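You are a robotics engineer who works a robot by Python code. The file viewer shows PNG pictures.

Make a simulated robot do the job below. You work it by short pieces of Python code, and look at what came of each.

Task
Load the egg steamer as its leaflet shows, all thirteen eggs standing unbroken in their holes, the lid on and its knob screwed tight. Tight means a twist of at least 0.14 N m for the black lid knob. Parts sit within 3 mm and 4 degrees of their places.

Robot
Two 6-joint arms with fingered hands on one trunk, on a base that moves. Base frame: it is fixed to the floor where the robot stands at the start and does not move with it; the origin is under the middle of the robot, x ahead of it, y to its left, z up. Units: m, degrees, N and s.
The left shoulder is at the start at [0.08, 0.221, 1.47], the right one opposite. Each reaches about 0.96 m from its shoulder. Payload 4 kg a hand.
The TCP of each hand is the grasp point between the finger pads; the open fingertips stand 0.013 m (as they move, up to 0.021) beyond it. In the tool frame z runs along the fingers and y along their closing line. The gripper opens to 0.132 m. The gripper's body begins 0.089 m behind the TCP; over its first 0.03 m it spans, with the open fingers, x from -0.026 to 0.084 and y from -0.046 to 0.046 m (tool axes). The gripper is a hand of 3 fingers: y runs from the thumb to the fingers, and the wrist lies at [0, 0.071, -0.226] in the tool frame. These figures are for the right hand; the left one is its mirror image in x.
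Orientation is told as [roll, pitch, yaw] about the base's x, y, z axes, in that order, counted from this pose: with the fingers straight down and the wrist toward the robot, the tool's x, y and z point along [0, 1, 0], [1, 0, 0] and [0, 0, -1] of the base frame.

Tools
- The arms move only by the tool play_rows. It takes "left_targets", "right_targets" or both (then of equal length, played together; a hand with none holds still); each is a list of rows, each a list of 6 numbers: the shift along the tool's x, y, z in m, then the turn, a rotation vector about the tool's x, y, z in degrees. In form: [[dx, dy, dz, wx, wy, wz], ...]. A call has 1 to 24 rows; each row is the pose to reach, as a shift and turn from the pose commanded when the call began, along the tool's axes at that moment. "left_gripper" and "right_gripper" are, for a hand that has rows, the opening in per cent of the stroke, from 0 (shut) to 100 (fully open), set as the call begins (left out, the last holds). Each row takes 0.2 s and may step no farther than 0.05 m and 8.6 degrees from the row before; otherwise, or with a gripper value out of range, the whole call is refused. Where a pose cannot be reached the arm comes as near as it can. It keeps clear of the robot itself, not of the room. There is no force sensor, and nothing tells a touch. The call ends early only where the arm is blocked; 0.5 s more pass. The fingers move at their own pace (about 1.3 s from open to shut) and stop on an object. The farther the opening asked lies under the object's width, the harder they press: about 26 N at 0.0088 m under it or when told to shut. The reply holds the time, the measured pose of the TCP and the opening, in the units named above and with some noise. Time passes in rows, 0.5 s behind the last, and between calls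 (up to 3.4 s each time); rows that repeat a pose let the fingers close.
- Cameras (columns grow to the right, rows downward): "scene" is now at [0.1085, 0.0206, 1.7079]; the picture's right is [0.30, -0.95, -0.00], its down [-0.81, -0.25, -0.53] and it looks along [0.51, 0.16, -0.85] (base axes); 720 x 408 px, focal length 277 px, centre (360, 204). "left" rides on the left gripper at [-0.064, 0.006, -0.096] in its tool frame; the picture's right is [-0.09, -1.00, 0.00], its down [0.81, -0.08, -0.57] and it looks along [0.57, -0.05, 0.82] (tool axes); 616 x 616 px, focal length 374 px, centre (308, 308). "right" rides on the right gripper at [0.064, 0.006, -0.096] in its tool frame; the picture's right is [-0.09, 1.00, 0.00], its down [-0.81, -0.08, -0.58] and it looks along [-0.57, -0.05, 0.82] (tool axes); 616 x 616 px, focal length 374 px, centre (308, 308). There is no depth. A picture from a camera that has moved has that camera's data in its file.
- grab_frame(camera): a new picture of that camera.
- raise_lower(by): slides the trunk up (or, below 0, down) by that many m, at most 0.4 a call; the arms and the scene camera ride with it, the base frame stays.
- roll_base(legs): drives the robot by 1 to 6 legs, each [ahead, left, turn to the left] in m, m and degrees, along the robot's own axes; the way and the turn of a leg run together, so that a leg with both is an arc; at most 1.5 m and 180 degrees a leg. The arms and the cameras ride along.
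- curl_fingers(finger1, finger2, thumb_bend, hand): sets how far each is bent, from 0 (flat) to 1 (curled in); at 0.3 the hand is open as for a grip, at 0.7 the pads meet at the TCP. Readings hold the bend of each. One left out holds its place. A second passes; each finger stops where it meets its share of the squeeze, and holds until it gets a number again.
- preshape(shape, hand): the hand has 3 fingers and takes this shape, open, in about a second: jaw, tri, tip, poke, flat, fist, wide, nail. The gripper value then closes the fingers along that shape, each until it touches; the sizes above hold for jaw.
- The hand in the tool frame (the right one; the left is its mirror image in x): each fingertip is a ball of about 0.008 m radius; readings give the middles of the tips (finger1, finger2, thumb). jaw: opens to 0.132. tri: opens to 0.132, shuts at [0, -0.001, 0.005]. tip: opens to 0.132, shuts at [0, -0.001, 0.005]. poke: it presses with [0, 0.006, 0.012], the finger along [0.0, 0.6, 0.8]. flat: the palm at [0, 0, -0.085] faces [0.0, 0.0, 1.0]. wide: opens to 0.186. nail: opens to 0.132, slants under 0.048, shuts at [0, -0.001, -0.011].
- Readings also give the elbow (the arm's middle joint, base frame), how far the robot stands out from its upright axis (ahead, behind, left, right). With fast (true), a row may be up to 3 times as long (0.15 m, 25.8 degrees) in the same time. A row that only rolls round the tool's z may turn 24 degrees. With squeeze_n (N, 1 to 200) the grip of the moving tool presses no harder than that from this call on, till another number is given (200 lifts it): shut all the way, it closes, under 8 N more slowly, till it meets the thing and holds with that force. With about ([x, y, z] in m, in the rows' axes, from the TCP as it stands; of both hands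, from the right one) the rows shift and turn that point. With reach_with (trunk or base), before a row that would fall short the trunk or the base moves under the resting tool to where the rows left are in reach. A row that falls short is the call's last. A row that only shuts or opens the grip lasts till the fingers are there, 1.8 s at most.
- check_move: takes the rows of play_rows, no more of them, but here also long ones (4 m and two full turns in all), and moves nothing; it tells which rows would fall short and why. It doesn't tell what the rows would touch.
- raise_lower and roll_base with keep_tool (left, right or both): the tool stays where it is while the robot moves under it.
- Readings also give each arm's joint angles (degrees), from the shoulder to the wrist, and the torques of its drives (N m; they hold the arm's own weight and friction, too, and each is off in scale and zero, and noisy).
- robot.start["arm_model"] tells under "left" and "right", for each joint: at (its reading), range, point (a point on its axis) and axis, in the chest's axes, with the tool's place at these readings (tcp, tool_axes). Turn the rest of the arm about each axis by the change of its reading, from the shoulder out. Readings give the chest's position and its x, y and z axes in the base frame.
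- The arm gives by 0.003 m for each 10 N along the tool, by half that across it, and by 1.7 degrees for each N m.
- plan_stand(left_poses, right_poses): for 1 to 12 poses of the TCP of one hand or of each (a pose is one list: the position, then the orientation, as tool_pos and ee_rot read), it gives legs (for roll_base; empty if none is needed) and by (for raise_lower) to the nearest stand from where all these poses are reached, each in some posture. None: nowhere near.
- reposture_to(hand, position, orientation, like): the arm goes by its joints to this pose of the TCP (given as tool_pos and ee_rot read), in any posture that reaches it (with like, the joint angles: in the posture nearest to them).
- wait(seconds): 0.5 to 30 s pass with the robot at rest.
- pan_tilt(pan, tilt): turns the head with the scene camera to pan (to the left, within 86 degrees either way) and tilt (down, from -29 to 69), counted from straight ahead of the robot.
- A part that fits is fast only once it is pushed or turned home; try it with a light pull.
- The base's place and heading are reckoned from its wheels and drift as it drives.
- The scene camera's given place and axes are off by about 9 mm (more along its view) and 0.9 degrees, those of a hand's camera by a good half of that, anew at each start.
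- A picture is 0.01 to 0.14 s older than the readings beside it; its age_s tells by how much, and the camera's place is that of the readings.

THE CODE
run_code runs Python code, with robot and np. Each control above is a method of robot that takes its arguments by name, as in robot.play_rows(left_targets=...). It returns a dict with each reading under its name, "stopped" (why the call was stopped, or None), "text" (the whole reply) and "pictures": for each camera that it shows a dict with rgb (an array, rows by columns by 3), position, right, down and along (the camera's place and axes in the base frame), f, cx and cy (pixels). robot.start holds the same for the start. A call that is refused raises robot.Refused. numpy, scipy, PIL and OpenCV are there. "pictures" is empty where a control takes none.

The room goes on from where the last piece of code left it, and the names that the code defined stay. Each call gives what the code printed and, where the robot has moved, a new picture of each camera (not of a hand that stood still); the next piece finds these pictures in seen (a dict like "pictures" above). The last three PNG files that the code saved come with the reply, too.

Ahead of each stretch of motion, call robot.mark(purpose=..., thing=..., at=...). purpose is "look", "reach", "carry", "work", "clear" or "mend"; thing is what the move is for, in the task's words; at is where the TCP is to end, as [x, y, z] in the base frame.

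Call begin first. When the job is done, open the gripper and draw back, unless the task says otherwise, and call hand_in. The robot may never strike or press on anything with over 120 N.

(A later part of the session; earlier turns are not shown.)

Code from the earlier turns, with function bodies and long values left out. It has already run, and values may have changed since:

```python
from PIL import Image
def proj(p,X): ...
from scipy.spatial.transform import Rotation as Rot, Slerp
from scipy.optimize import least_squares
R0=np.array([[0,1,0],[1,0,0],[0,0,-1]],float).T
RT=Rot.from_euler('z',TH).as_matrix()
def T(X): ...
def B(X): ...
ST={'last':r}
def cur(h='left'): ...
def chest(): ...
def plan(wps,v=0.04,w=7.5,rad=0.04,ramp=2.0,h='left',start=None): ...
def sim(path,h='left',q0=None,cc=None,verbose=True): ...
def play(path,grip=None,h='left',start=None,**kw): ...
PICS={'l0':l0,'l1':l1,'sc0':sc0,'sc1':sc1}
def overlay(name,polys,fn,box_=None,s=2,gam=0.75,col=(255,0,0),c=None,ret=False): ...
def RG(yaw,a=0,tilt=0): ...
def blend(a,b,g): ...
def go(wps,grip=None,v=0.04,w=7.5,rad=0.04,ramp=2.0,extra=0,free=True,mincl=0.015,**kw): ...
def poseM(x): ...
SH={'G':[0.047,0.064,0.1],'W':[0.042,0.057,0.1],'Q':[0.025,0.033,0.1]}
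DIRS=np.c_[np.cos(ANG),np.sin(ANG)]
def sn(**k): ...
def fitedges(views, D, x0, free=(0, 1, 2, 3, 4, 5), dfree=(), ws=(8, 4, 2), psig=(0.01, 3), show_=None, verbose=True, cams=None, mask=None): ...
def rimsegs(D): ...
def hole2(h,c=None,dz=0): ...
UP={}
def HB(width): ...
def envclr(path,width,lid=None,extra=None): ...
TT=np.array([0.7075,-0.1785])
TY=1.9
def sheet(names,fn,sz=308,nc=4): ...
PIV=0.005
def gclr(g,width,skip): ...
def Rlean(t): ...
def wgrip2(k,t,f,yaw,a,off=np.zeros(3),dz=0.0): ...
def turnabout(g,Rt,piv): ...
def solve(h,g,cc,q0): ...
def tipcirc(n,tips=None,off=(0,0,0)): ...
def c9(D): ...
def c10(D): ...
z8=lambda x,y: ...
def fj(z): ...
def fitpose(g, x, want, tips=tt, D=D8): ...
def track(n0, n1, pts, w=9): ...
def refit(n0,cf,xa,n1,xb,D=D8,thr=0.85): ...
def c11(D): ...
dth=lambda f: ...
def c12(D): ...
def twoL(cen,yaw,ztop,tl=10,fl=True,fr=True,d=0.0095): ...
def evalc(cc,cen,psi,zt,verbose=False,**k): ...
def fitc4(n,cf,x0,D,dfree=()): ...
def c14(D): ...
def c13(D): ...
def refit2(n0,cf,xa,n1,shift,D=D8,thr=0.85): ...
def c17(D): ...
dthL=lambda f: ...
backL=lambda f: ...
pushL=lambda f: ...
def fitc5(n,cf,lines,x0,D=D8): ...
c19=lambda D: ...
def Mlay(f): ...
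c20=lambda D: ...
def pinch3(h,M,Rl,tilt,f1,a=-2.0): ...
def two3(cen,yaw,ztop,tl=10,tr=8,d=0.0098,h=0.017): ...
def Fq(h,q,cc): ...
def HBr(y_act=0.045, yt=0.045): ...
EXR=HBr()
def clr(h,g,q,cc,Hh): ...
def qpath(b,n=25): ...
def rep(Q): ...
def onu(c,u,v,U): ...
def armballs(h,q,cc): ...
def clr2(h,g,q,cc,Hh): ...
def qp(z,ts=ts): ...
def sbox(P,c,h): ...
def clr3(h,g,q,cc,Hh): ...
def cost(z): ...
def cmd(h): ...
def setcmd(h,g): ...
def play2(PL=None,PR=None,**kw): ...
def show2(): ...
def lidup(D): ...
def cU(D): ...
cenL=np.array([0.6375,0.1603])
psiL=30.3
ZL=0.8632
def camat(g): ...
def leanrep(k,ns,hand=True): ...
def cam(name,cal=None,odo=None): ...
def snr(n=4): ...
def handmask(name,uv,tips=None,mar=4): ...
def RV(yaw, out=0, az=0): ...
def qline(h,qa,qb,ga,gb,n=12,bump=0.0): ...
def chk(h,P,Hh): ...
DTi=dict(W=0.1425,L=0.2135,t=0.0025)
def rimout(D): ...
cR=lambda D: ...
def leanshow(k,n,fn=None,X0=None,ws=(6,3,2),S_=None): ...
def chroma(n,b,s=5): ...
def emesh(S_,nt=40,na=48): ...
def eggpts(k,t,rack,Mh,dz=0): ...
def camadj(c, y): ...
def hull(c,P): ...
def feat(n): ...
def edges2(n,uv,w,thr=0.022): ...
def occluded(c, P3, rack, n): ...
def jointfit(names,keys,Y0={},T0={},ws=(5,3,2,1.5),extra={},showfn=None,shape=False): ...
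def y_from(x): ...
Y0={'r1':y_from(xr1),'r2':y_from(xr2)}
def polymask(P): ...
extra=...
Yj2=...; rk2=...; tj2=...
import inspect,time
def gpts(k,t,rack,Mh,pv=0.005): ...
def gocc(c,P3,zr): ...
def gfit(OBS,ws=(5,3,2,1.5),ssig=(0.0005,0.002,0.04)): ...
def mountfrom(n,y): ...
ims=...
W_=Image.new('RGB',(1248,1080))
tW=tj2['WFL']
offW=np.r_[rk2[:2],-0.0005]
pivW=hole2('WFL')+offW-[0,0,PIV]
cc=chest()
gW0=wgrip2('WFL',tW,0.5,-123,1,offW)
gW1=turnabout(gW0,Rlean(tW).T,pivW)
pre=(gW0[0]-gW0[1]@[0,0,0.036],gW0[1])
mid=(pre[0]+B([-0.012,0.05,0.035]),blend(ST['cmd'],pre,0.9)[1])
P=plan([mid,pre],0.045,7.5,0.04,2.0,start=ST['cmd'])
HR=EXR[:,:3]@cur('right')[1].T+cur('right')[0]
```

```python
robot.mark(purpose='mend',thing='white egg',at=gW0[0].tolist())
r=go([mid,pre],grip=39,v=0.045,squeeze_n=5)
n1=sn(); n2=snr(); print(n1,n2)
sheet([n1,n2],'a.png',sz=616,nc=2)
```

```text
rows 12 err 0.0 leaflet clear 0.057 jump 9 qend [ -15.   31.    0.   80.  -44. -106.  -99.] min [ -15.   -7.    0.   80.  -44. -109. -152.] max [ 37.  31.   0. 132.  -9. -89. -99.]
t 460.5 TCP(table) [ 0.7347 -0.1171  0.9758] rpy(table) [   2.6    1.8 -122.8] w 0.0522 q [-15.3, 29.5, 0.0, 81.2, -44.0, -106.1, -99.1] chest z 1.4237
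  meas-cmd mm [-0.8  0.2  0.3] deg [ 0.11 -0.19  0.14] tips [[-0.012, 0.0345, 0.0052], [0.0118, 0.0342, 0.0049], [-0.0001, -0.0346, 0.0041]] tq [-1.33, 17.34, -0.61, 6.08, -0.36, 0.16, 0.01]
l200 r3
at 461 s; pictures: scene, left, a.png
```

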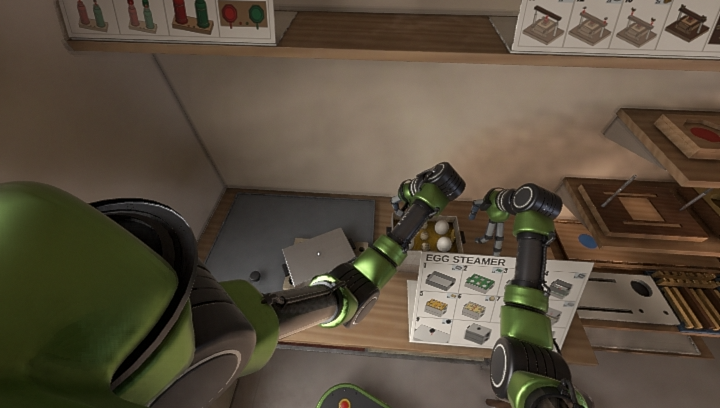

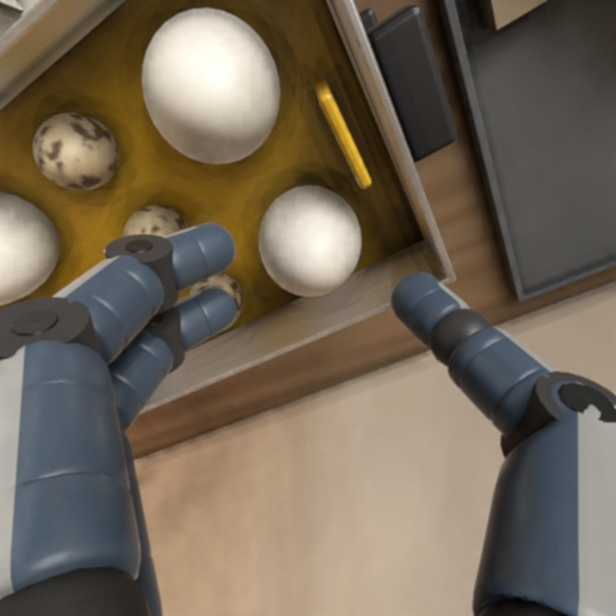

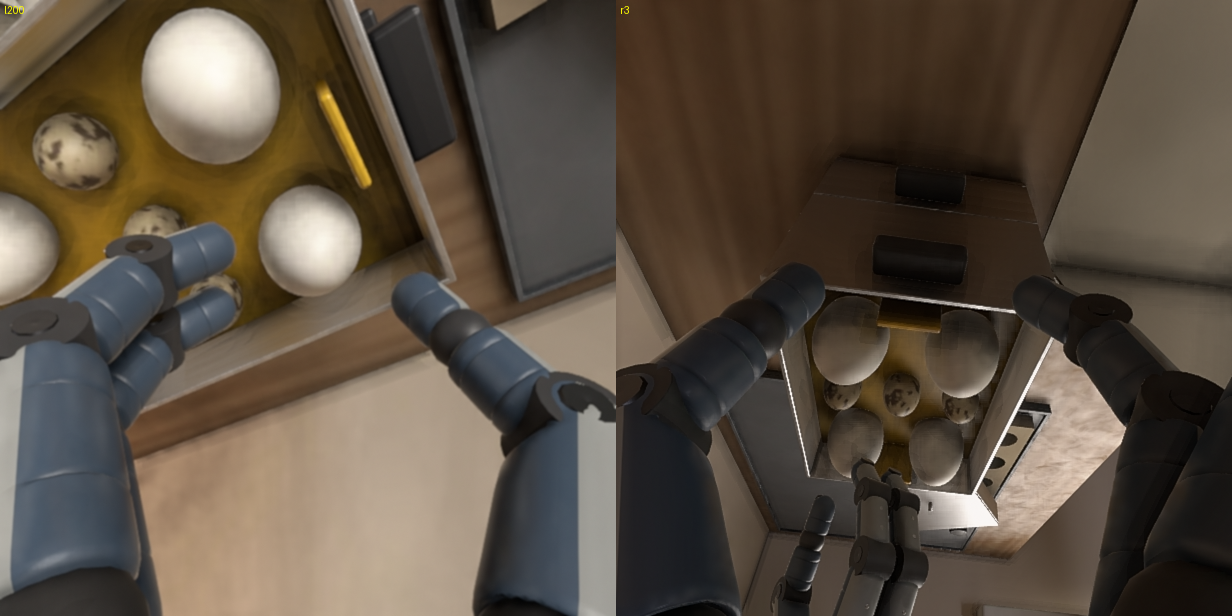

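```python
for n in('r1','r2','r3'):
    x,_=fitedges([(n,rimsegs)],DTi,np.r_[TT,0.941,0,0,TY],ws=(8,4,2),psig=(0.01,3),verbose=False); Y0[n]=y_from(x); print(n,np.r_[Y0[n][:3]*1000,Y0[n][3:]].round(2))
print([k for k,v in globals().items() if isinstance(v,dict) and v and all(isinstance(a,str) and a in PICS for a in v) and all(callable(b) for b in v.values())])
print(Yj2.keys())
t0=time.time(); t3,rk3,Y3=jointfit2(['r1','r2','l200'],list(UP),dict(Y0,l200=np.zeros(6)),T0=tj2,showfn={'l200':'a.png'}); print(time.time()-t0)
```

```text
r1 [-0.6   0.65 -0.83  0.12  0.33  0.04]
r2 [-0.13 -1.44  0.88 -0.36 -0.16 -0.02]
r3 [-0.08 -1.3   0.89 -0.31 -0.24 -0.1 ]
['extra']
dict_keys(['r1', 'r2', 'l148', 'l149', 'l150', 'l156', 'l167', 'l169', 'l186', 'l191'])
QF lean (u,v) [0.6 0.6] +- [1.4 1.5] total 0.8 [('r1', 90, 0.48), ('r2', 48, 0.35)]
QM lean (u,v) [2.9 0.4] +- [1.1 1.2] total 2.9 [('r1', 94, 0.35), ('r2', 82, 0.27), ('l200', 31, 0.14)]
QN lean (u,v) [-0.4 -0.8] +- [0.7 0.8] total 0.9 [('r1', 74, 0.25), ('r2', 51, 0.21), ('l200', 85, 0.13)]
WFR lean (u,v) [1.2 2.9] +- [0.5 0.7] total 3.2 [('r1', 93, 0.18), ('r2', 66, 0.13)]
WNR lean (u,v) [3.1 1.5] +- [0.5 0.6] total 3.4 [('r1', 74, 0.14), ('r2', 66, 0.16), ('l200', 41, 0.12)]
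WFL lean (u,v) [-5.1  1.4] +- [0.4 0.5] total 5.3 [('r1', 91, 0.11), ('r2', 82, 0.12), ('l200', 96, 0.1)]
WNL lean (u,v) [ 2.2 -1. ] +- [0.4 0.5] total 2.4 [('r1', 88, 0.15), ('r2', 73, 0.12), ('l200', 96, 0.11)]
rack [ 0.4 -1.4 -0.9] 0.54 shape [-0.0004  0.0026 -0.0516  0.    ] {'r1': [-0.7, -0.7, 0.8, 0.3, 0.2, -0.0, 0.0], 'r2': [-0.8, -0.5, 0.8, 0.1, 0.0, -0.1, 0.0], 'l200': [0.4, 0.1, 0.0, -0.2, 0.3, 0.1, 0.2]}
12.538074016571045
at 461 s; pictures: a.png
```

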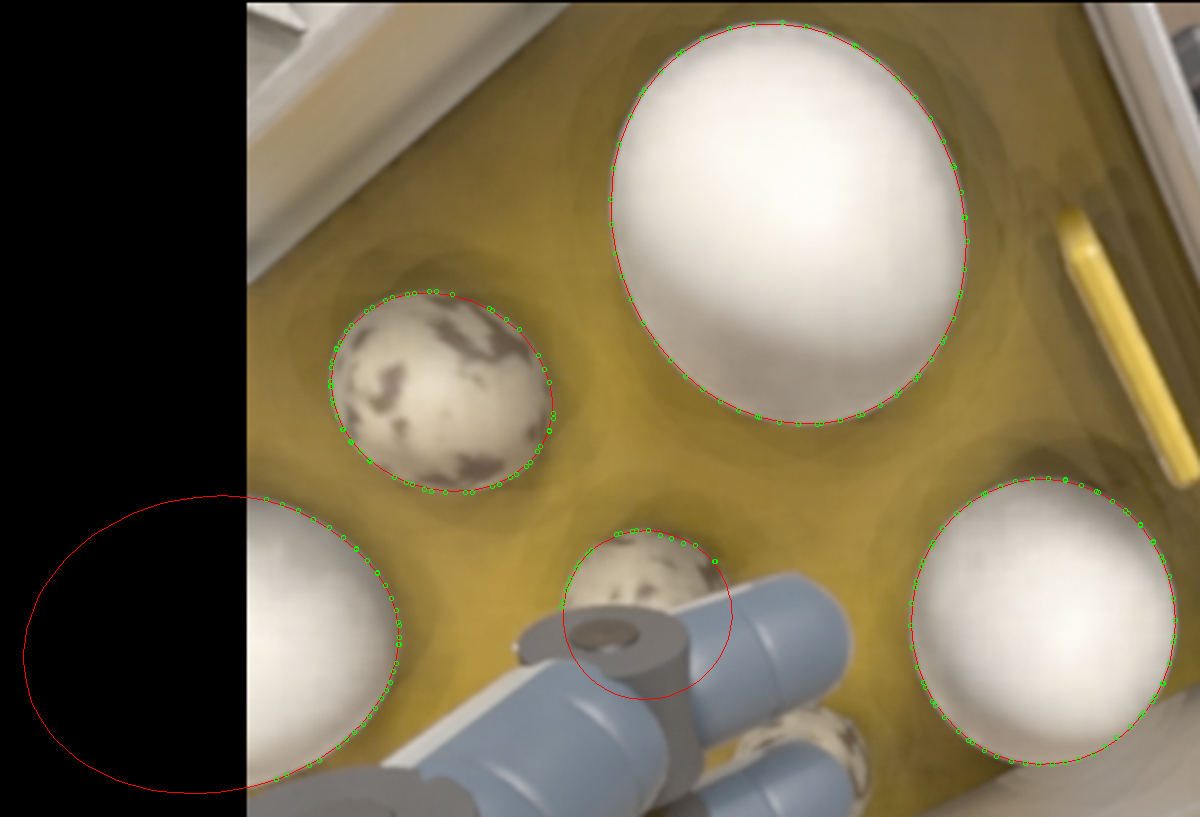

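```python
tW=np.array([-5.0,1.55]); offW=np.array([-0.0005,-0.001,-0.0007]); pivW=hole2('WFL')+offW-[0,0,PIV]
gW0=wgrip2('WFL',tW,0.5,-123,1,offW); gW1=turnabout(gW0,Rlean(tW).T,pivW); print(gclr(gW0,0.052,'WFL'),gclr(gW1,0.052,'WFL'),T(gW0[0]),T(gW1[0]))
r=go([gW0],v=0.012,free=False)
n1=sn(); n2=snr(); print(n1,n2)
sheet([n1,n2],'a.png',sz=616,nc=2)
```

```text
(np.float64(4.5), 'steamer') (np.float64(4.7), 'steamer') [ 0.7372 -0.1176  0.9394] [ 0.7386 -0.1181  0.9394]
rows 6 err 0.0 leaflet clear 0.039 jump 1 qend [ -15.   30.    0.   75.  -43. -102.  -95.] min [ -15.   30.    0.   75.  -44. -106.  -99.] max [ -15.   30.    0.   80.  -43. -102.  -95.]
t 462.3 TCP(table) [ 0.7366 -0.1184  0.9384] rpy(table) [   2.7    1.7 -122.8] w 0.0522 q [-15.2, 28.6, 0.0, 76.5, -43.0, -101.9, -95.1] chest z 1.4237
  meas-cmd mm [-0.6 -0.8 -1. ] deg [-0.11 -0.15  0.14] tips [[-0.012, 0.0345, 0.0052], [0.0118, 0.0342, 0.0049], [-0.0001, -0.0346, 0.0041]] tq [-1.34, 17.6, -0.4, 6.23, -0.41, 0.02, 0.05]
l201 r4
at 462 s; pictures: scene, left, a.png
```

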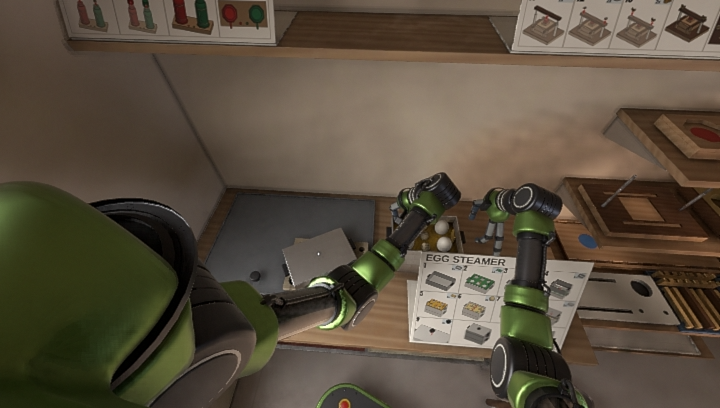

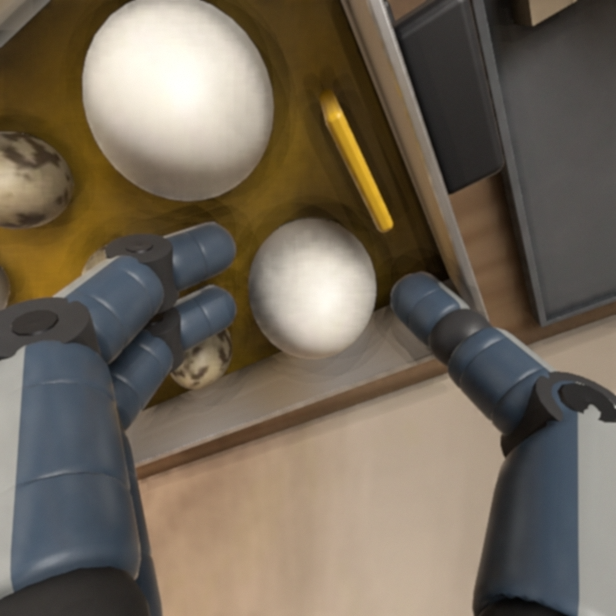

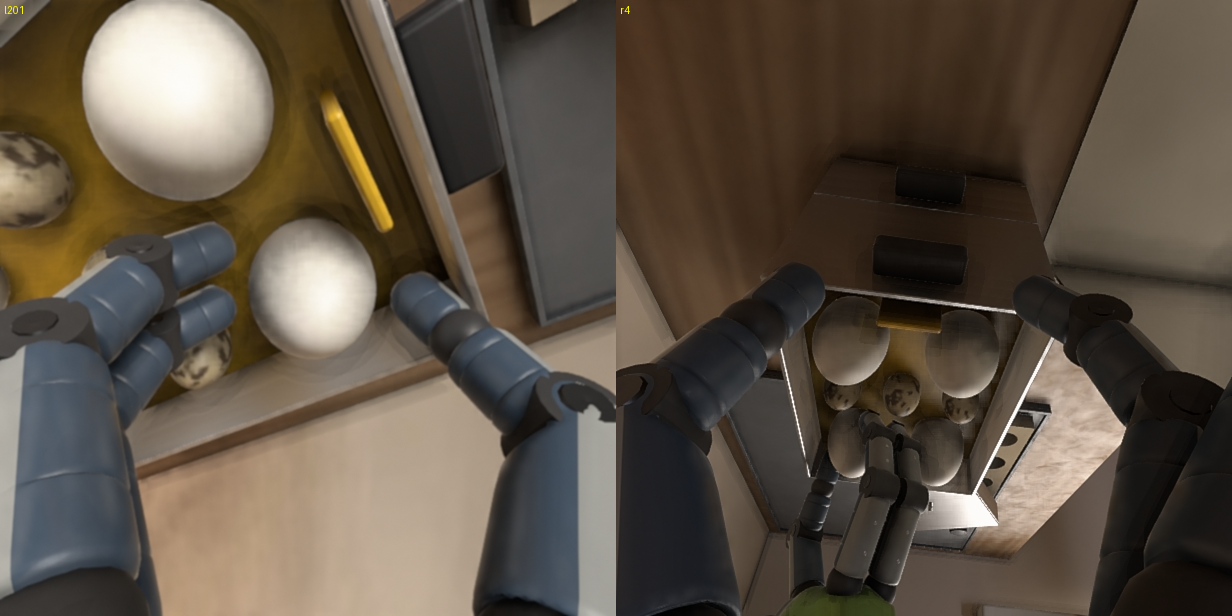

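```python
r=play([ST['cmd']],0,start=ST['cmd'],squeeze_n=5); show2()
n1=sn(free=False); n2=snr(); print(n1,n2)
sheet([n1,n2],'a.png',sz=616,nc=2)
```

```text
t 463.8 TCP(table) [ 0.7368 -0.1187  0.9388] rpy(table) [   2.7    1.7 -122.8] w 0.0349 q [-15.3, 28.6, 0.0, 76.5, -43.0, -101.9, -95.1] chest z 1.4237
l [ 0.7368 -0.1187  0.9388] m-c [-0.3 -1.1 -0.6] [-0.1 -0.1  0.1] q [ -15   29    0   76  -43 -102  -95] tq [-1.21, 16.56, -0.44, 6.58, -0.32, -0.05, -0.05] w 0.0349 [0.6, 0.6, 0.59] [[-0.0116, 0.0238, 0.005], [0.0116, 0.0254, 0.0051], [0.0004, -0.0258, 0.0034]]
r [ 0.7132 -0.3243  0.9853] m-c [1.2 0.7 0.3] [-0.1  0.1 -0.2] q [-10  32   0  78  24 -72 157] tq [-1.46, 26.63, 0.58, 7.75, 0.11, 0.5, 0.1] w 0.1251 [0.04, 0.52, 0.52] [[0.0118, 0.0998, -0.0102], [-0.0118, 0.0381, 0.0058], [-0.0002, -0.0397, 0.0035]]
t 463.8 chest [0.0911, -0.0077, 1.4237]
l202 r5
at 464 s; pictures: scene, left, a.png
```

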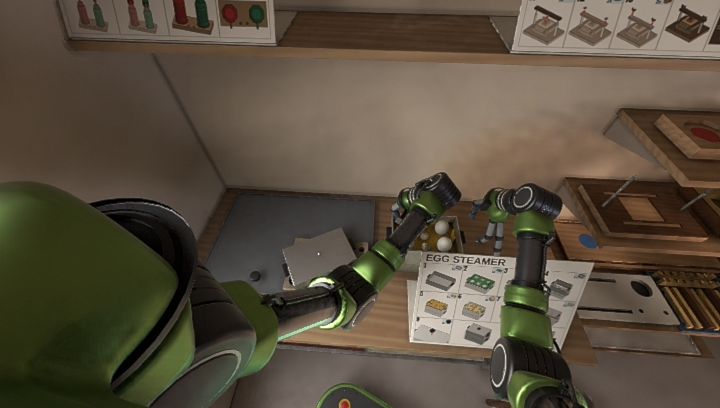

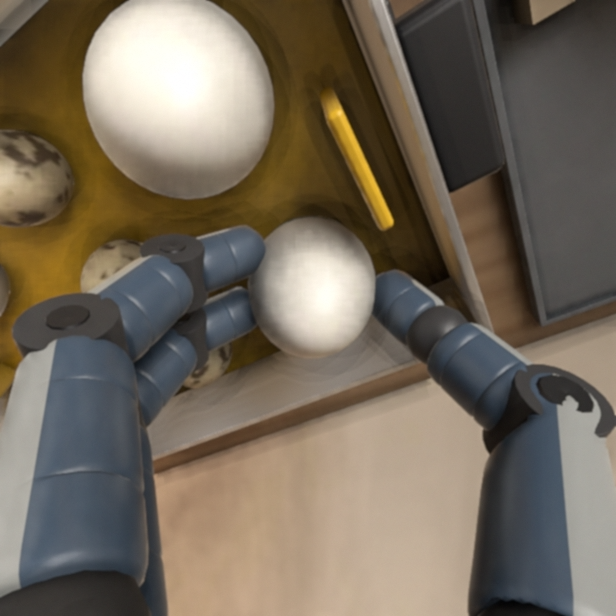

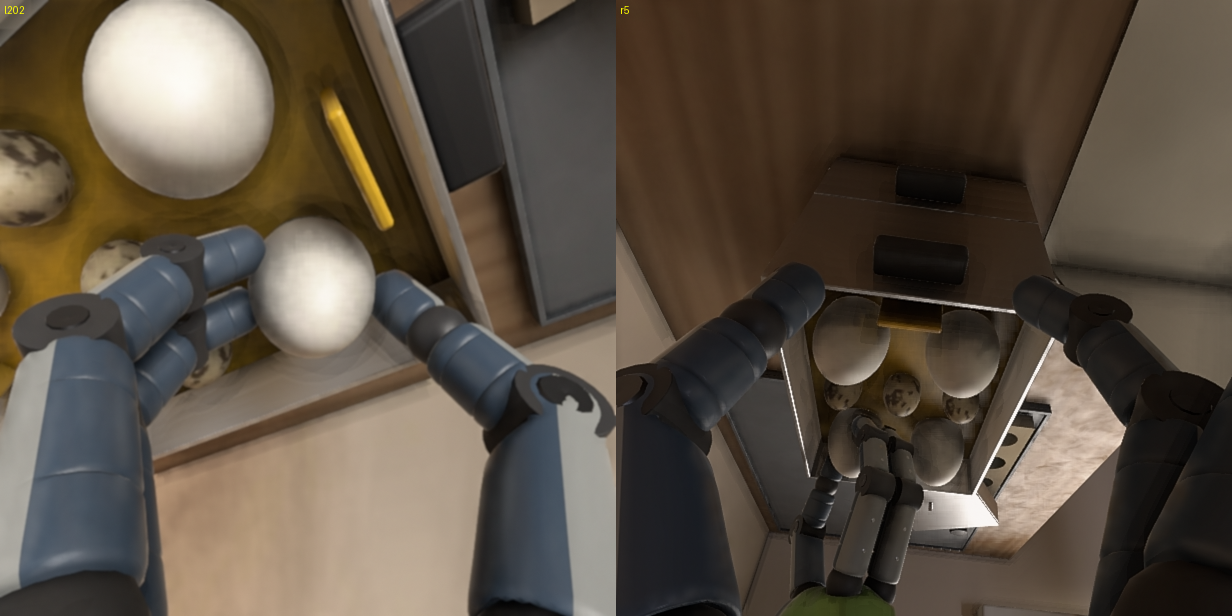

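```python
def eggfree(n,k,y,t,rack,sh=(-0.0004,0.0026,-0.0516),ws=(4,2,1.5)):
    # shift of egg k against its seated model, across the view (mm), with the lean t held
    Mh=emesh(np.array(SH['W'],float)+sh); c=camadj(cam(n),y[:6]); P=eggpts(k,t,rack,Mh); d=P.mean(0)-c['position']; d/=np.linalg.norm(d); a=np.cross(d,[0,0,1]); a/=np.linalg.norm(a); b=np.cross(a,d); z=np.zeros(3)
    for w in ws:
        uv,hh,P3=hull(c,P+z[0]*a+z[1]*b+z[2]*d); h,g=edges2(n,uv,w); g&=~handmask(n,uv)
        z=least_squares(lambda z:np.r_[(proj(c,P+z[0]*a+z[1]*b+z[2]*d)@DIRS[g].T).max(0)+y[6]-h[g],z[2]/0.002],z,x_scale=1e-3,loss='cauchy',f_scale=0.5).x
    return (z*1000).round(2),int(g.sum())
OLD=[('r1','WFL'),('r2','WFL'),('l200','WFL'),('l201','WFL')]
t4,rk4,Y4=jointfit2(['r1','r2','l200','l201'],list(UP),dict(Y0,l200=np.zeros(6),l201=np.zeros(6)),T0=t3)
t5,rk5,Y5=jointfit2(['r1','r2','l200','l202'],list(UP),dict(Y0,l200=np.zeros(6),l202=np.zeros(6)),T0=t3,skip=OLD,showfn={'l202':'a.png'})
print(eggfree('l201','WFL',Y4['l201'],t4['WFL'],rk4),eggfree('l202','WFL',Y5['l202'],t4['WFL'],rk5))
bx=(190,390,300,500); W_=Image.new('RGB',(1320,440))
for i,n in enumerate(['r3','r4','r5']): W_.paste(overlay(n,[],None,box_=bx,s=4,gam=0.5,ret=True),(440*i,0))
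W_.save('b.png')
```

```text
QF lean (u,v) [-0.8  0.7] +- [1. 1.] total 1.1 [('r1', 85, 0.41), ('r2', 50, 0.23), ('l201', 28, 0.28)]
QM lean (u,v) [3.1 0.2] +- [1.1 1.1] total 3.1 [('r1', 93, 0.3), ('r2', 81, 0.29), ('l200', 31, 0.2)]
QN lean (u,v) [-0.1 -0.5] +- [0.7 0.7] total 0.5 [('r1', 75, 0.2), ('r2', 50, 0.18), ('l200', 83, 0.16), ('l201', 47, 0.31)]
WFR lean (u,v) [1.  2.7] +- [0.5 0.7] total 2.9 [('r1', 91, 0.18), ('r2', 66, 0.11)]
WNR lean (u,v) [3.1 1.5] +- [0.5 0.6] total 3.5 [('r1', 74, 0.18), ('r2', 66, 0.18), ('l200', 41, 0.12), ('l201', 16, 0.31)]
WFL lean (u,v) [-5.2  1.3] +- [0.3 0.4] total 5.4 [('r1', 92, 0.17), ('r2', 82, 0.12), ('l200', 96, 0.13), ('l201', 94, 0.13)]
WNL lean (u,v) [ 2.2 -0.5] +- [0.3 0.3] total 2.3 [('r1', 88, 0.17), ('r2', 73, 0.12), ('l200', 96, 0.12), ('l201', 82, 0.11)]
rack [ 0.3 -1.2 -0.8] 0.51 shape [-0.0004  0.0025 -0.0469 -0.    ] {'r1': [-0.8, -0.4, 0.8, 0.3, 0.3, -0.1, 0.1], 'r2': [-0.9, -0.1, 0.6, 0.1, 0.1, -0.1, 0.0], 'l200': [0.3, 0.4, 0.0, -0.3, 0.2, 0.1, 0.2], 'l201': [0.2, -0.1, 0.1, -0.4, 0.2, 0.1, 0.1]}
QF lean (u,v) [1.1 1.7] +- [1.5 1.7] total 2.0 [('r1', 88, 0.38), ('r2', 49, 0.31)]
QM lean (u,v) [2.  0.5] +- [1.1 1.1] total 2.1 [('r1', 94, 0.31), ('r2', 81, 0.26), ('l200', 31, 0.21), ('l202', 31, 0.17)]
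QN lean (u,v) [-0.  -0.4] +- [0.7 0.8] total 0.4 [('r1', 74, 0.21), ('r2', 50, 0.22), ('l200', 83, 0.19), ('l202', 48, 0.31)]
WFR lean (u,v) [0.6 2.9] +- [0.6 0.7] total 2.9 [('r1', 91, 0.21), ('r2', 66, 0.14)]
WNR lean (u,v) [2.8 1. ] +- [0.5 0.7] total 3.0 [('r1', 75, 0.15), ('r2', 66, 0.15), ('l200', 41, 0.07), ('l202', 15, 0.33)]
WFL lean (u,v) [-5.4 -0.3] +- [0.7 0.6] total 5.4 [('l202', 61, 0.21)]
WNL lean (u,v) [ 2.2 -0.5] +- [0.4 0.4] total 2.2 [('r1', 88, 0.18), ('r2', 73, 0.12), ('l200', 96, 0.08), ('l202', 81, 0.11)]
rack [ 0.2 -1.1 -0.9] 0.51 shape [-0.0003  0.0026 -0.0457 -0.    ] {'r1': [-0.7, -0.5, 1.0, 0.3, 0.0, -0.1, 0.0], 'r2': [-1.0, -0.1, 0.8, 0.2, -0.1, -0.2, 0.0], 'l200': [0.2, 0.6, 0.1, -0.1, 0.2, 0.1, 0.3], 'l202': [0.3, -0.2, -0.1, -0.2, 0.4, 0.1, 0.2]}
(array([ 0.  , -0.04,  0.01]), 94) (array([ 0.12,  0.07, -0.27]), 55)
at 464 s; pictures: a.png, b.png
```

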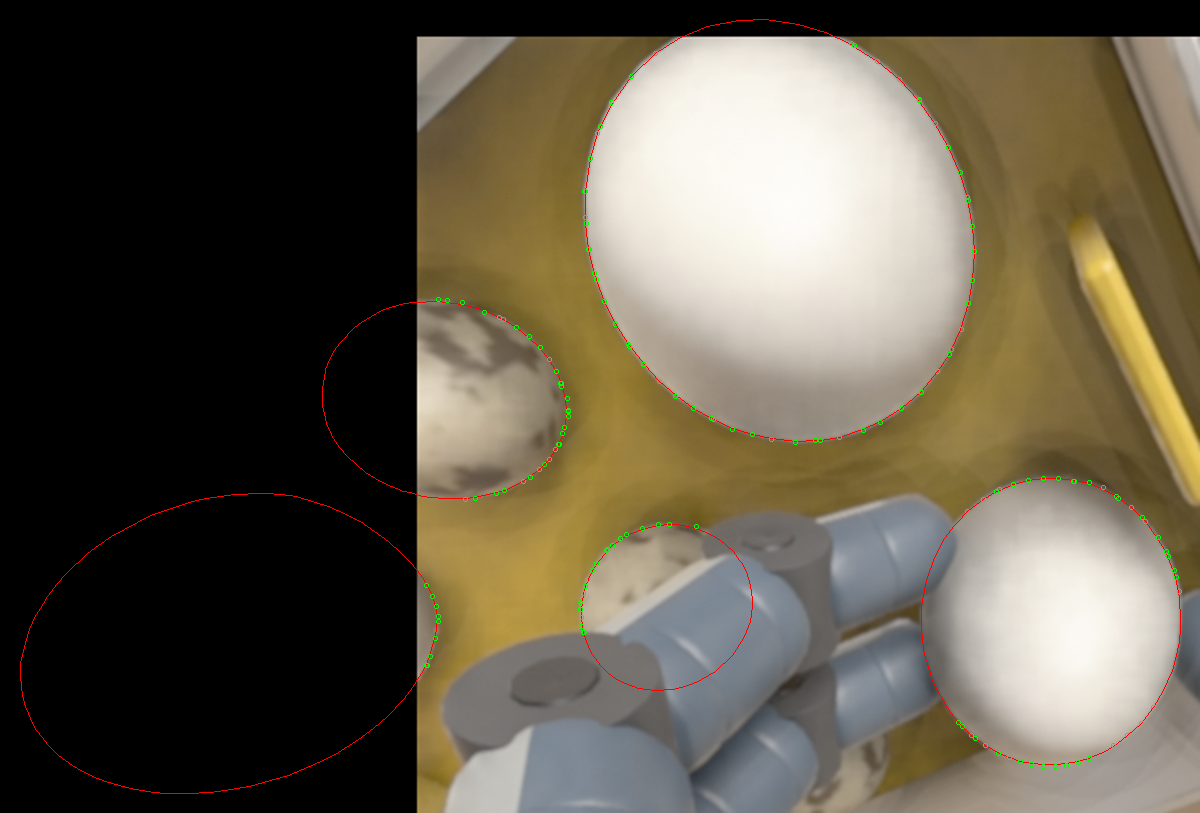

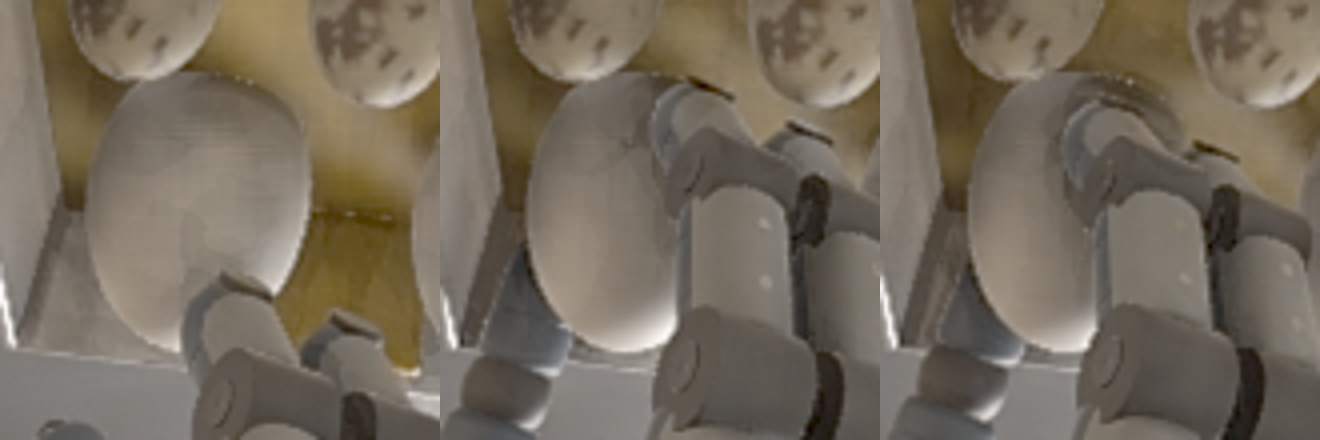

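```python
tW=np.array([-5.3,0.8]); c0=ST['cmd']; m0=PICS['l202']['tool']
g1=turnabout(c0,Rlean(tW).T,pivW+T(c0[0]-m0[0])); mT=turnabout(m0,Rlean(tW).T,pivW)
def zup(g,dz): return (g[0]+[0,0,dz],g[1])
P=[zup(blend(c0,g1,0.1),0.0015),zup(blend(c0,g1,0.55),0.0025),zup(g1,0.0025),zup(g1,0.001),g1]
robot.mark(purpose='mend',thing='white egg',at=g1[0].tolist())
r=play(P,start=c0); show2()
n1=sn(free=False); n2=snr(); print(n1,n2,'tool - wanted',(T(PICS[n1]['tool'][0]-mT[0])*1000).round(1),T(np.degrees(Rot.from_matrix(PICS[n1]['tool'][1]@mT[1].T).as_rotvec())).round(2))
t5,rk5,Y5=jointfit2(['r1','r2','l200',n1],list(UP),dict(Y0,l200=np.zeros(6),**{n1:np.zeros(6)}),T0=dict(t3,WFL=(0,0)),skip=OLD,showfn={n1:'a.png'})
print(eggfree(n1,'WFL',Y5[n1],(0,0),rk5))
W_=Image.new('RGB',(1320,440))
for i,n in enumerate(['r3','r5',n2]): W_.paste(overlay(n,[],None,box_=bx,s=4,gam=0.5,ret=True),(440*i,0))
W_.save('b.png')
```

```text
t 465.4 TCP(table) [ 0.7374 -0.1189  0.9394] rpy(table) [  -2.4   -0.6 -122.9] w 0.0349 q [-14.2, 32.2, 0.0, 71.1, -40.8, -103.9, -97.6] chest z 1.4237
l [ 0.7374 -0.1189  0.9394] m-c [-1.3 -1.  -0. ] [-0.1  0.1  0.1] q [ -14   32    0   71  -41 -104  -98] tq [-0.95, 17.75, -0.26, 5.95, -0.4, -0.07, 0.01] w 0.0349 [0.6, 0.6, 0.59] [[-0.0116, 0.0238, 0.005], [0.0116, 0.0254, 0.0051], [0.0004, -0.0258, 0.0034]]
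r [ 0.7129 -0.3247  0.9852] m-c [0.9 0.3 0.2] [-0.1  0.1 -0.2] q [-10  32   0  78  24 -72 157] tq [-1.36, 27.34, 0.5, 7.15, 0.12, 0.58, 0.07] w 0.1251 [0.04, 0.52, 0.52] [[0.0118, 0.0998, -0.0102], [-0.0118, 0.0381, 0.0058], [-0.0002, -0.0397, 0.0035]]
t 465.4 chest [0.091, -0.0081, 1.4237]
l203 r6 tool - wanted [-0.5 -0.4 -0.9] [ 0.16  0.24 -0.04]
QF lean (u,v) [1.4 1.8] +- [1.4 1.8] total 2.3 [('r1', 88, 0.38), ('r2', 49, 0.26)]
QM lean (u,v) [2.9 0.8] +- [1.1 1. ] total 3.0 [('r1', 92, 0.27), ('r2', 81, 0.26), ('l200', 31, 0.22), ('l203', 28, 0.07)]
QN lean (u,v) [-0.  -0.7] +- [0.6 0.7] total 0.7 [('r1', 75, 0.23), ('r2', 50, 0.22), ('l200', 84, 0.18), ('l203', 54, 0.28)]
WFR lean (u,v) [0.7 3. ] +- [0.6 0.8] total 3.1 [('r1', 93, 0.21), ('r2', 61, 0.17)]
WNR lean (u,v) [2.8 1. ] +- [0.5 0.7] total 3.0 [('r1', 75, 0.15), ('r2', 67, 0.14), ('l200', 41, 0.09), ('l203', 19, 0.29)]
WFL lean (u,v) [-0.1 -0.7] +- [0.6 0.6] total 0.7 [('l203', 63, 0.12)]
WNL lean (u,v) [ 2.4 -0.6] +- [0.4 0.4] total 2.4 [('r1', 88, 0.19), ('r2', 73, 0.11), ('l200', 96, 0.07), ('l203', 81, 0.14)]
rack [ 0.1 -1.4 -1.2] 0.53 shape [-0.0003  0.0027 -0.0514  0.0001] {'r1': [-0.8, -0.9, 0.9, 0.3, 0.0, -0.1, 0.0], 'r2': [-1.1, -0.6, 0.6, 0.2, -0.1, -0.2, 0.0], 'l200': [0.1, 0.2, -0.1, -0.0, 0.3, 0.1, 0.3], 'l203': [0.7, -0.1, 0.3, -0.1, 0.5, 0.1, 0.3]}
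(array([ 0.1 ,  0.03, -0.31]), 63)
at 465 s; pictures: scene, left, a.png, b.png
```

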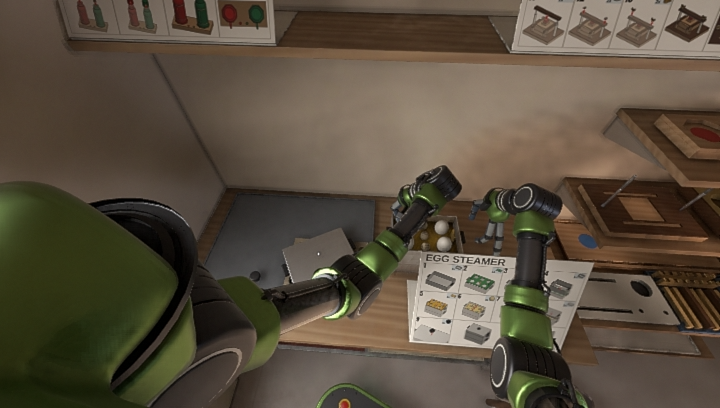

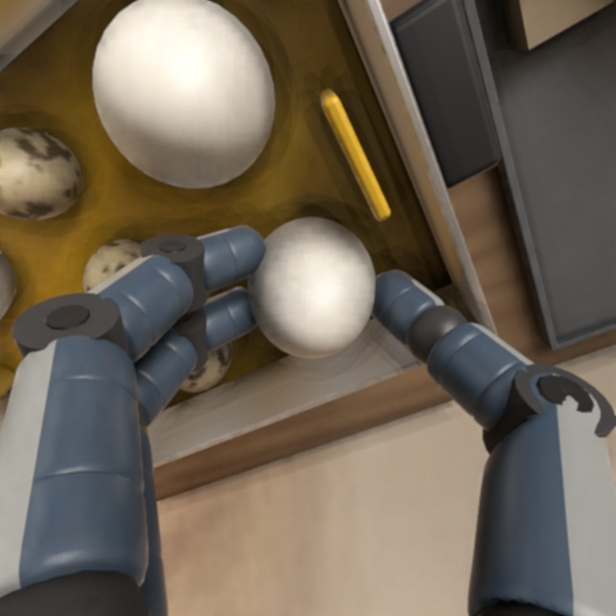

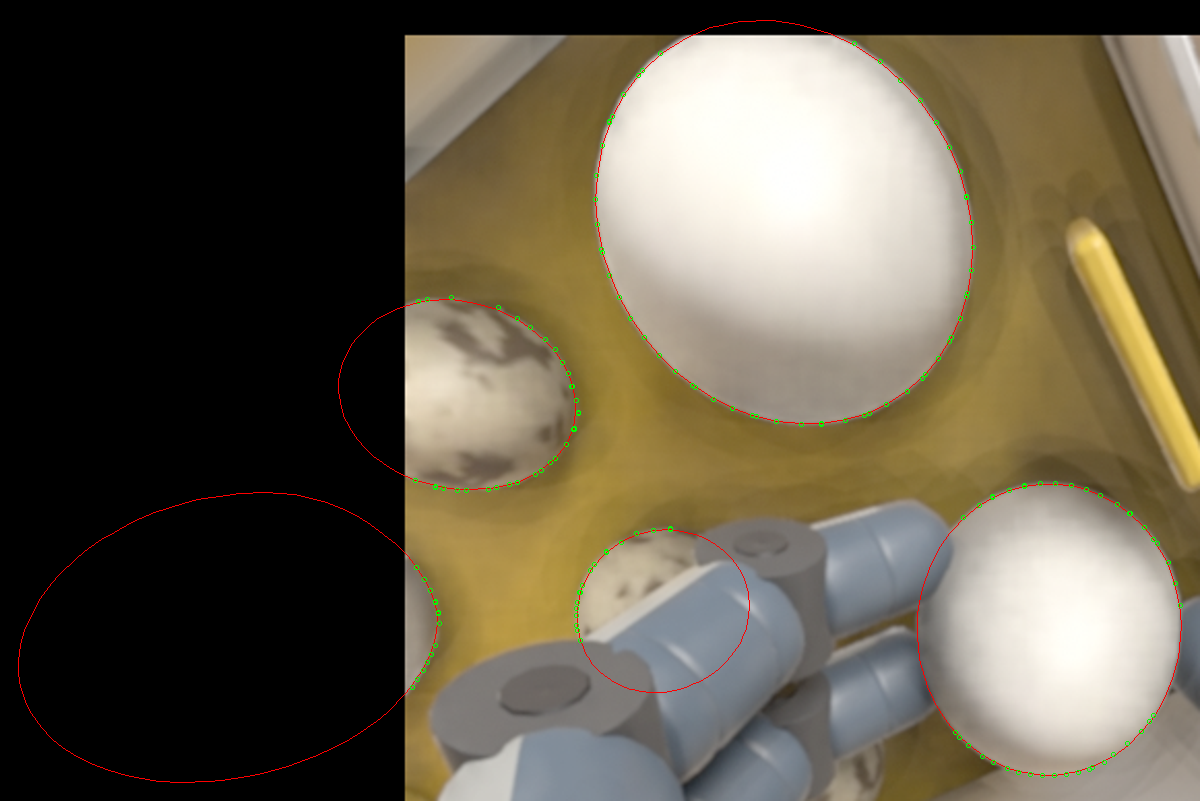

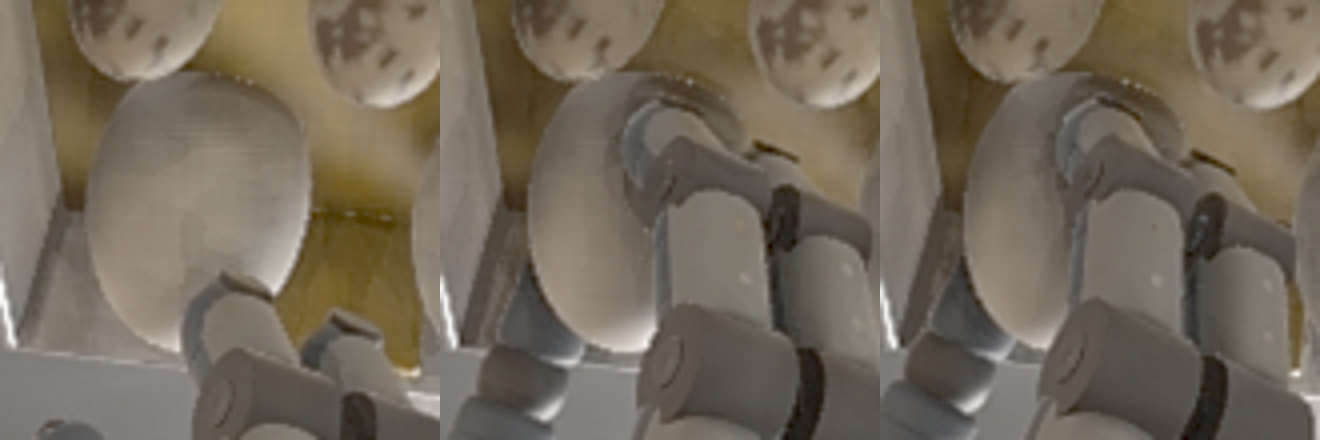

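```python
c0=ST['cmd']
gl1=(c0[0]+[0,0,0.05],c0[1]); gl2=(B([0.712,-0.075,1.01]),RG(-168,0,-3))
print(Rot.from_matrix(RT.T@two3(cenL,psiL,ZL)[0][1]@R0.T).as_euler('ZYX',degrees=True).round(1),Rot.from_matrix(RT.T@two3(cenL,psiL,ZL)[1][1]@R0.T).as_euler('ZYX',degrees=True).round(1))
P=plan([gl1,gl2],0.025,7.5,0.02,2.0,start=c0); sim(P); print([gclr(g,0.05,'WFL')[0] for g in P])
robot.mark(purpose='clear',thing='white egg',at=gl2[0].tolist())
r=play([c0],37,start=c0)
r=go([gl1,gl2],v=0.025,rad=0.02)
n1=sn(); n2=snr(); print(n1,n2)
sheet([n1,n2],'a.png',sz=616,nc=2)
```

```text
[-138.1   -4.     9.4] [-137.4   -0.3   -8.2]
rows 10 err 0.0 leaflet clear 0.048 jump 7 qend [ -11.   21.    0.  101.  -29.  -93. -146.] min [ -14.   21.    0.   71.  -42. -108. -146.] max [-11.  34.   0. 101. -29. -93. -98.]
[np.float64(6.6), np.float64(15.1), np.float64(33.9), np.float64(32.9), np.float64(33.0), np.float64(36.2), np.float64(38.1), np.float64(40.8), np.float64(44.5), np.float64(46.0)]
t 466.5 TCP(table) [ 0.7373 -0.1188  0.9392] rpy(table) [  -2.4   -0.6 -122.9] w 0.0482 q [-14.2, 32.2, 0.0, 71.1, -40.8, -103.9, -97.6] chest z 1.4237
rows 10 err 0.0 leaflet clear 0.048 jump 7 qend [ -11.   21.    0.  101.  -29.  -93. -146.] min [ -14.   21.    0.   71.  -42. -108. -146.] max [-11.  34.   0. 101. -29. -93. -98.]
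t 469.1 TCP(table) [ 0.7107 -0.0752  1.0098] rpy(table) [  -2.8   -0.2 -167.9] w 0.0483 q [-10.7, 20.6, 0.0, 102.0, -28.6, -92.8, -145.4] chest z 1.4237
  meas-cmd mm [-1.3 -0.2 -0.2] deg [-0.24  0.15  0.1 ] tips [[-0.0122, 0.0317, 0.0044], [0.0117, 0.0318, 0.0048], [-0.0002, -0.0332, 0.0036]] tq [-0.54, 14.22, -0.3, 6.47, -0.19, 0.43, -0.07]
l204 r7
at 469 s; pictures: scene, left, a.png
```

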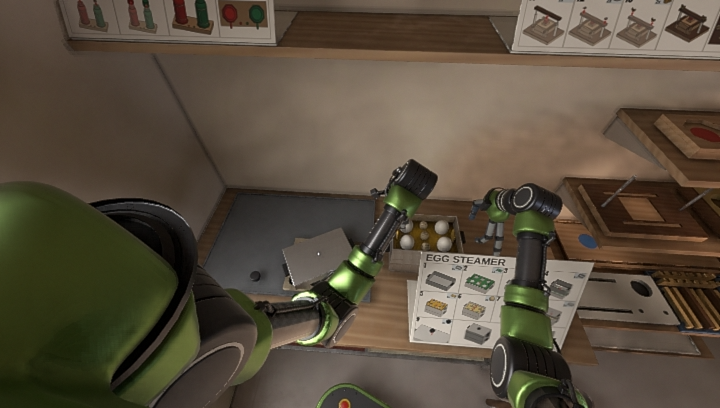

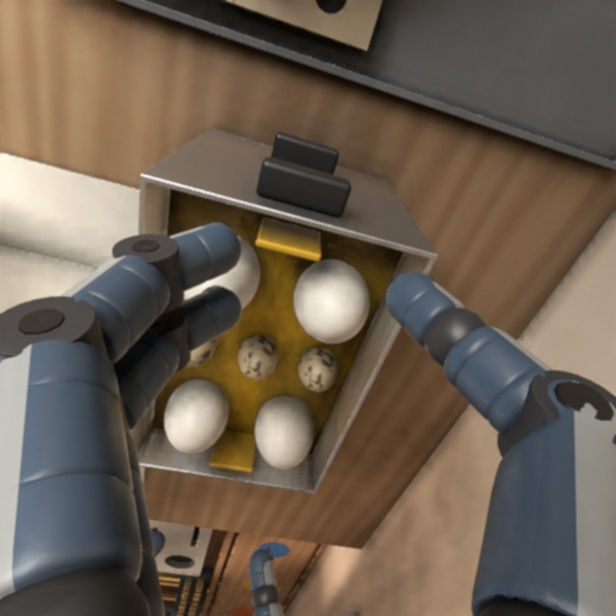

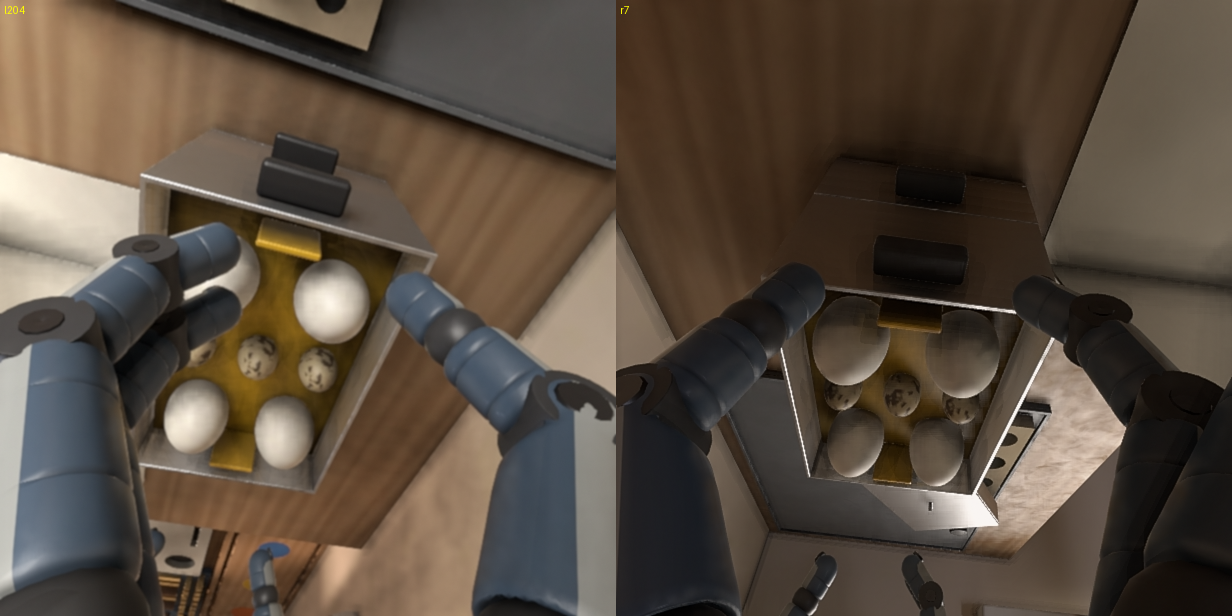

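```python
for n in('r7','l204'):
    x,_=fitedges([(n,rimsegs)],DTi,np.r_[TT,0.941,0,0,TY],ws=(8,4,2),psig=(0.01,3),verbose=False); Y0[n]=y_from(x); print(n,np.r_[Y0[n][:3]*1000,Y0[n][3:]].round(2))
Y0['l200']=np.zeros(6)
t6,rk6,Y6=jointfit2(['r1','r7','l200','l204'],list(UP),Y0,T0=dict(t3,WFL=(0,0)),skip=OLD,showfn={'l204':'a.png','r7':'b.png'})
print(list(extra))
```

```text
r7 [-0.08 -1.41  0.92 -0.39 -0.15 -0.08]
l204 [ 2.06 -0.76 -2.48 -0.66  0.58 -0.05]
QF lean (u,v) [0.7 1.8] +- [1.  1.1] total 1.9 [('r1', 88, 0.38), ('r7', 51, 0.22), ('l204', 68, 0.2)]
QM lean (u,v) [2.  0.3] +- [0.9 1. ] total 2.1 [('r1', 93, 0.32), ('r7', 74, 0.3), ('l200', 31, 0.31), ('l204', 79, 0.16)]
QN lean (u,v) [-0.8 -0.5] +- [0.7 0.8] total 1.0 [('r1', 73, 0.26), ('r7', 51, 0.2), ('l200', 82, 0.16)]
WFR lean (u,v) [1.2 3.2] +- [0.4 0.5] total 3.4 [('r1', 93, 0.22), ('r7', 66, 0.16), ('l204', 85, 0.16)]
WNR lean (u,v) [2.6 1.9] +- [0.4 0.5] total 3.2 [('r1', 75, 0.14), ('r7', 64, 0.17), ('l200', 41, 0.08), ('l204', 72, 0.11)]
WFL lean (u,v) [ 1.4 -1.6] +- [0.5 0.7] total 2.1 [('r7', 84, 0.17), ('l204', 91, 0.13)]
WNL lean (u,v) [ 2.2 -0.9] +- [0.4 0.5] total 2.4 [('r1', 88, 0.12), ('r7', 76, 0.16), ('l200', 96, 0.1), ('l204', 23, 0.05)]
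rack [ 0.6 -1.8 -1.2] 0.51 shape [-0.0002  0.0026 -0.0489 -0.    ] {'r1': [-0.4, -1.1, 0.6, 0.2, 0.2, -0.0, -0.0], 'r7': [-0.5, -1.1, 0.6, -0.0, 0.0, -0.2, 0.0], 'l200': [0.6, -0.1, 0.0, 0.0, 0.1, 0.1, 0.3], 'l204': [1.1, -0.5, 0.4, 0.0, 0.3, 0.1, 0.2]}
['l186', 'l191', 'l167']
at 469 s; pictures: a.png, b.png
```

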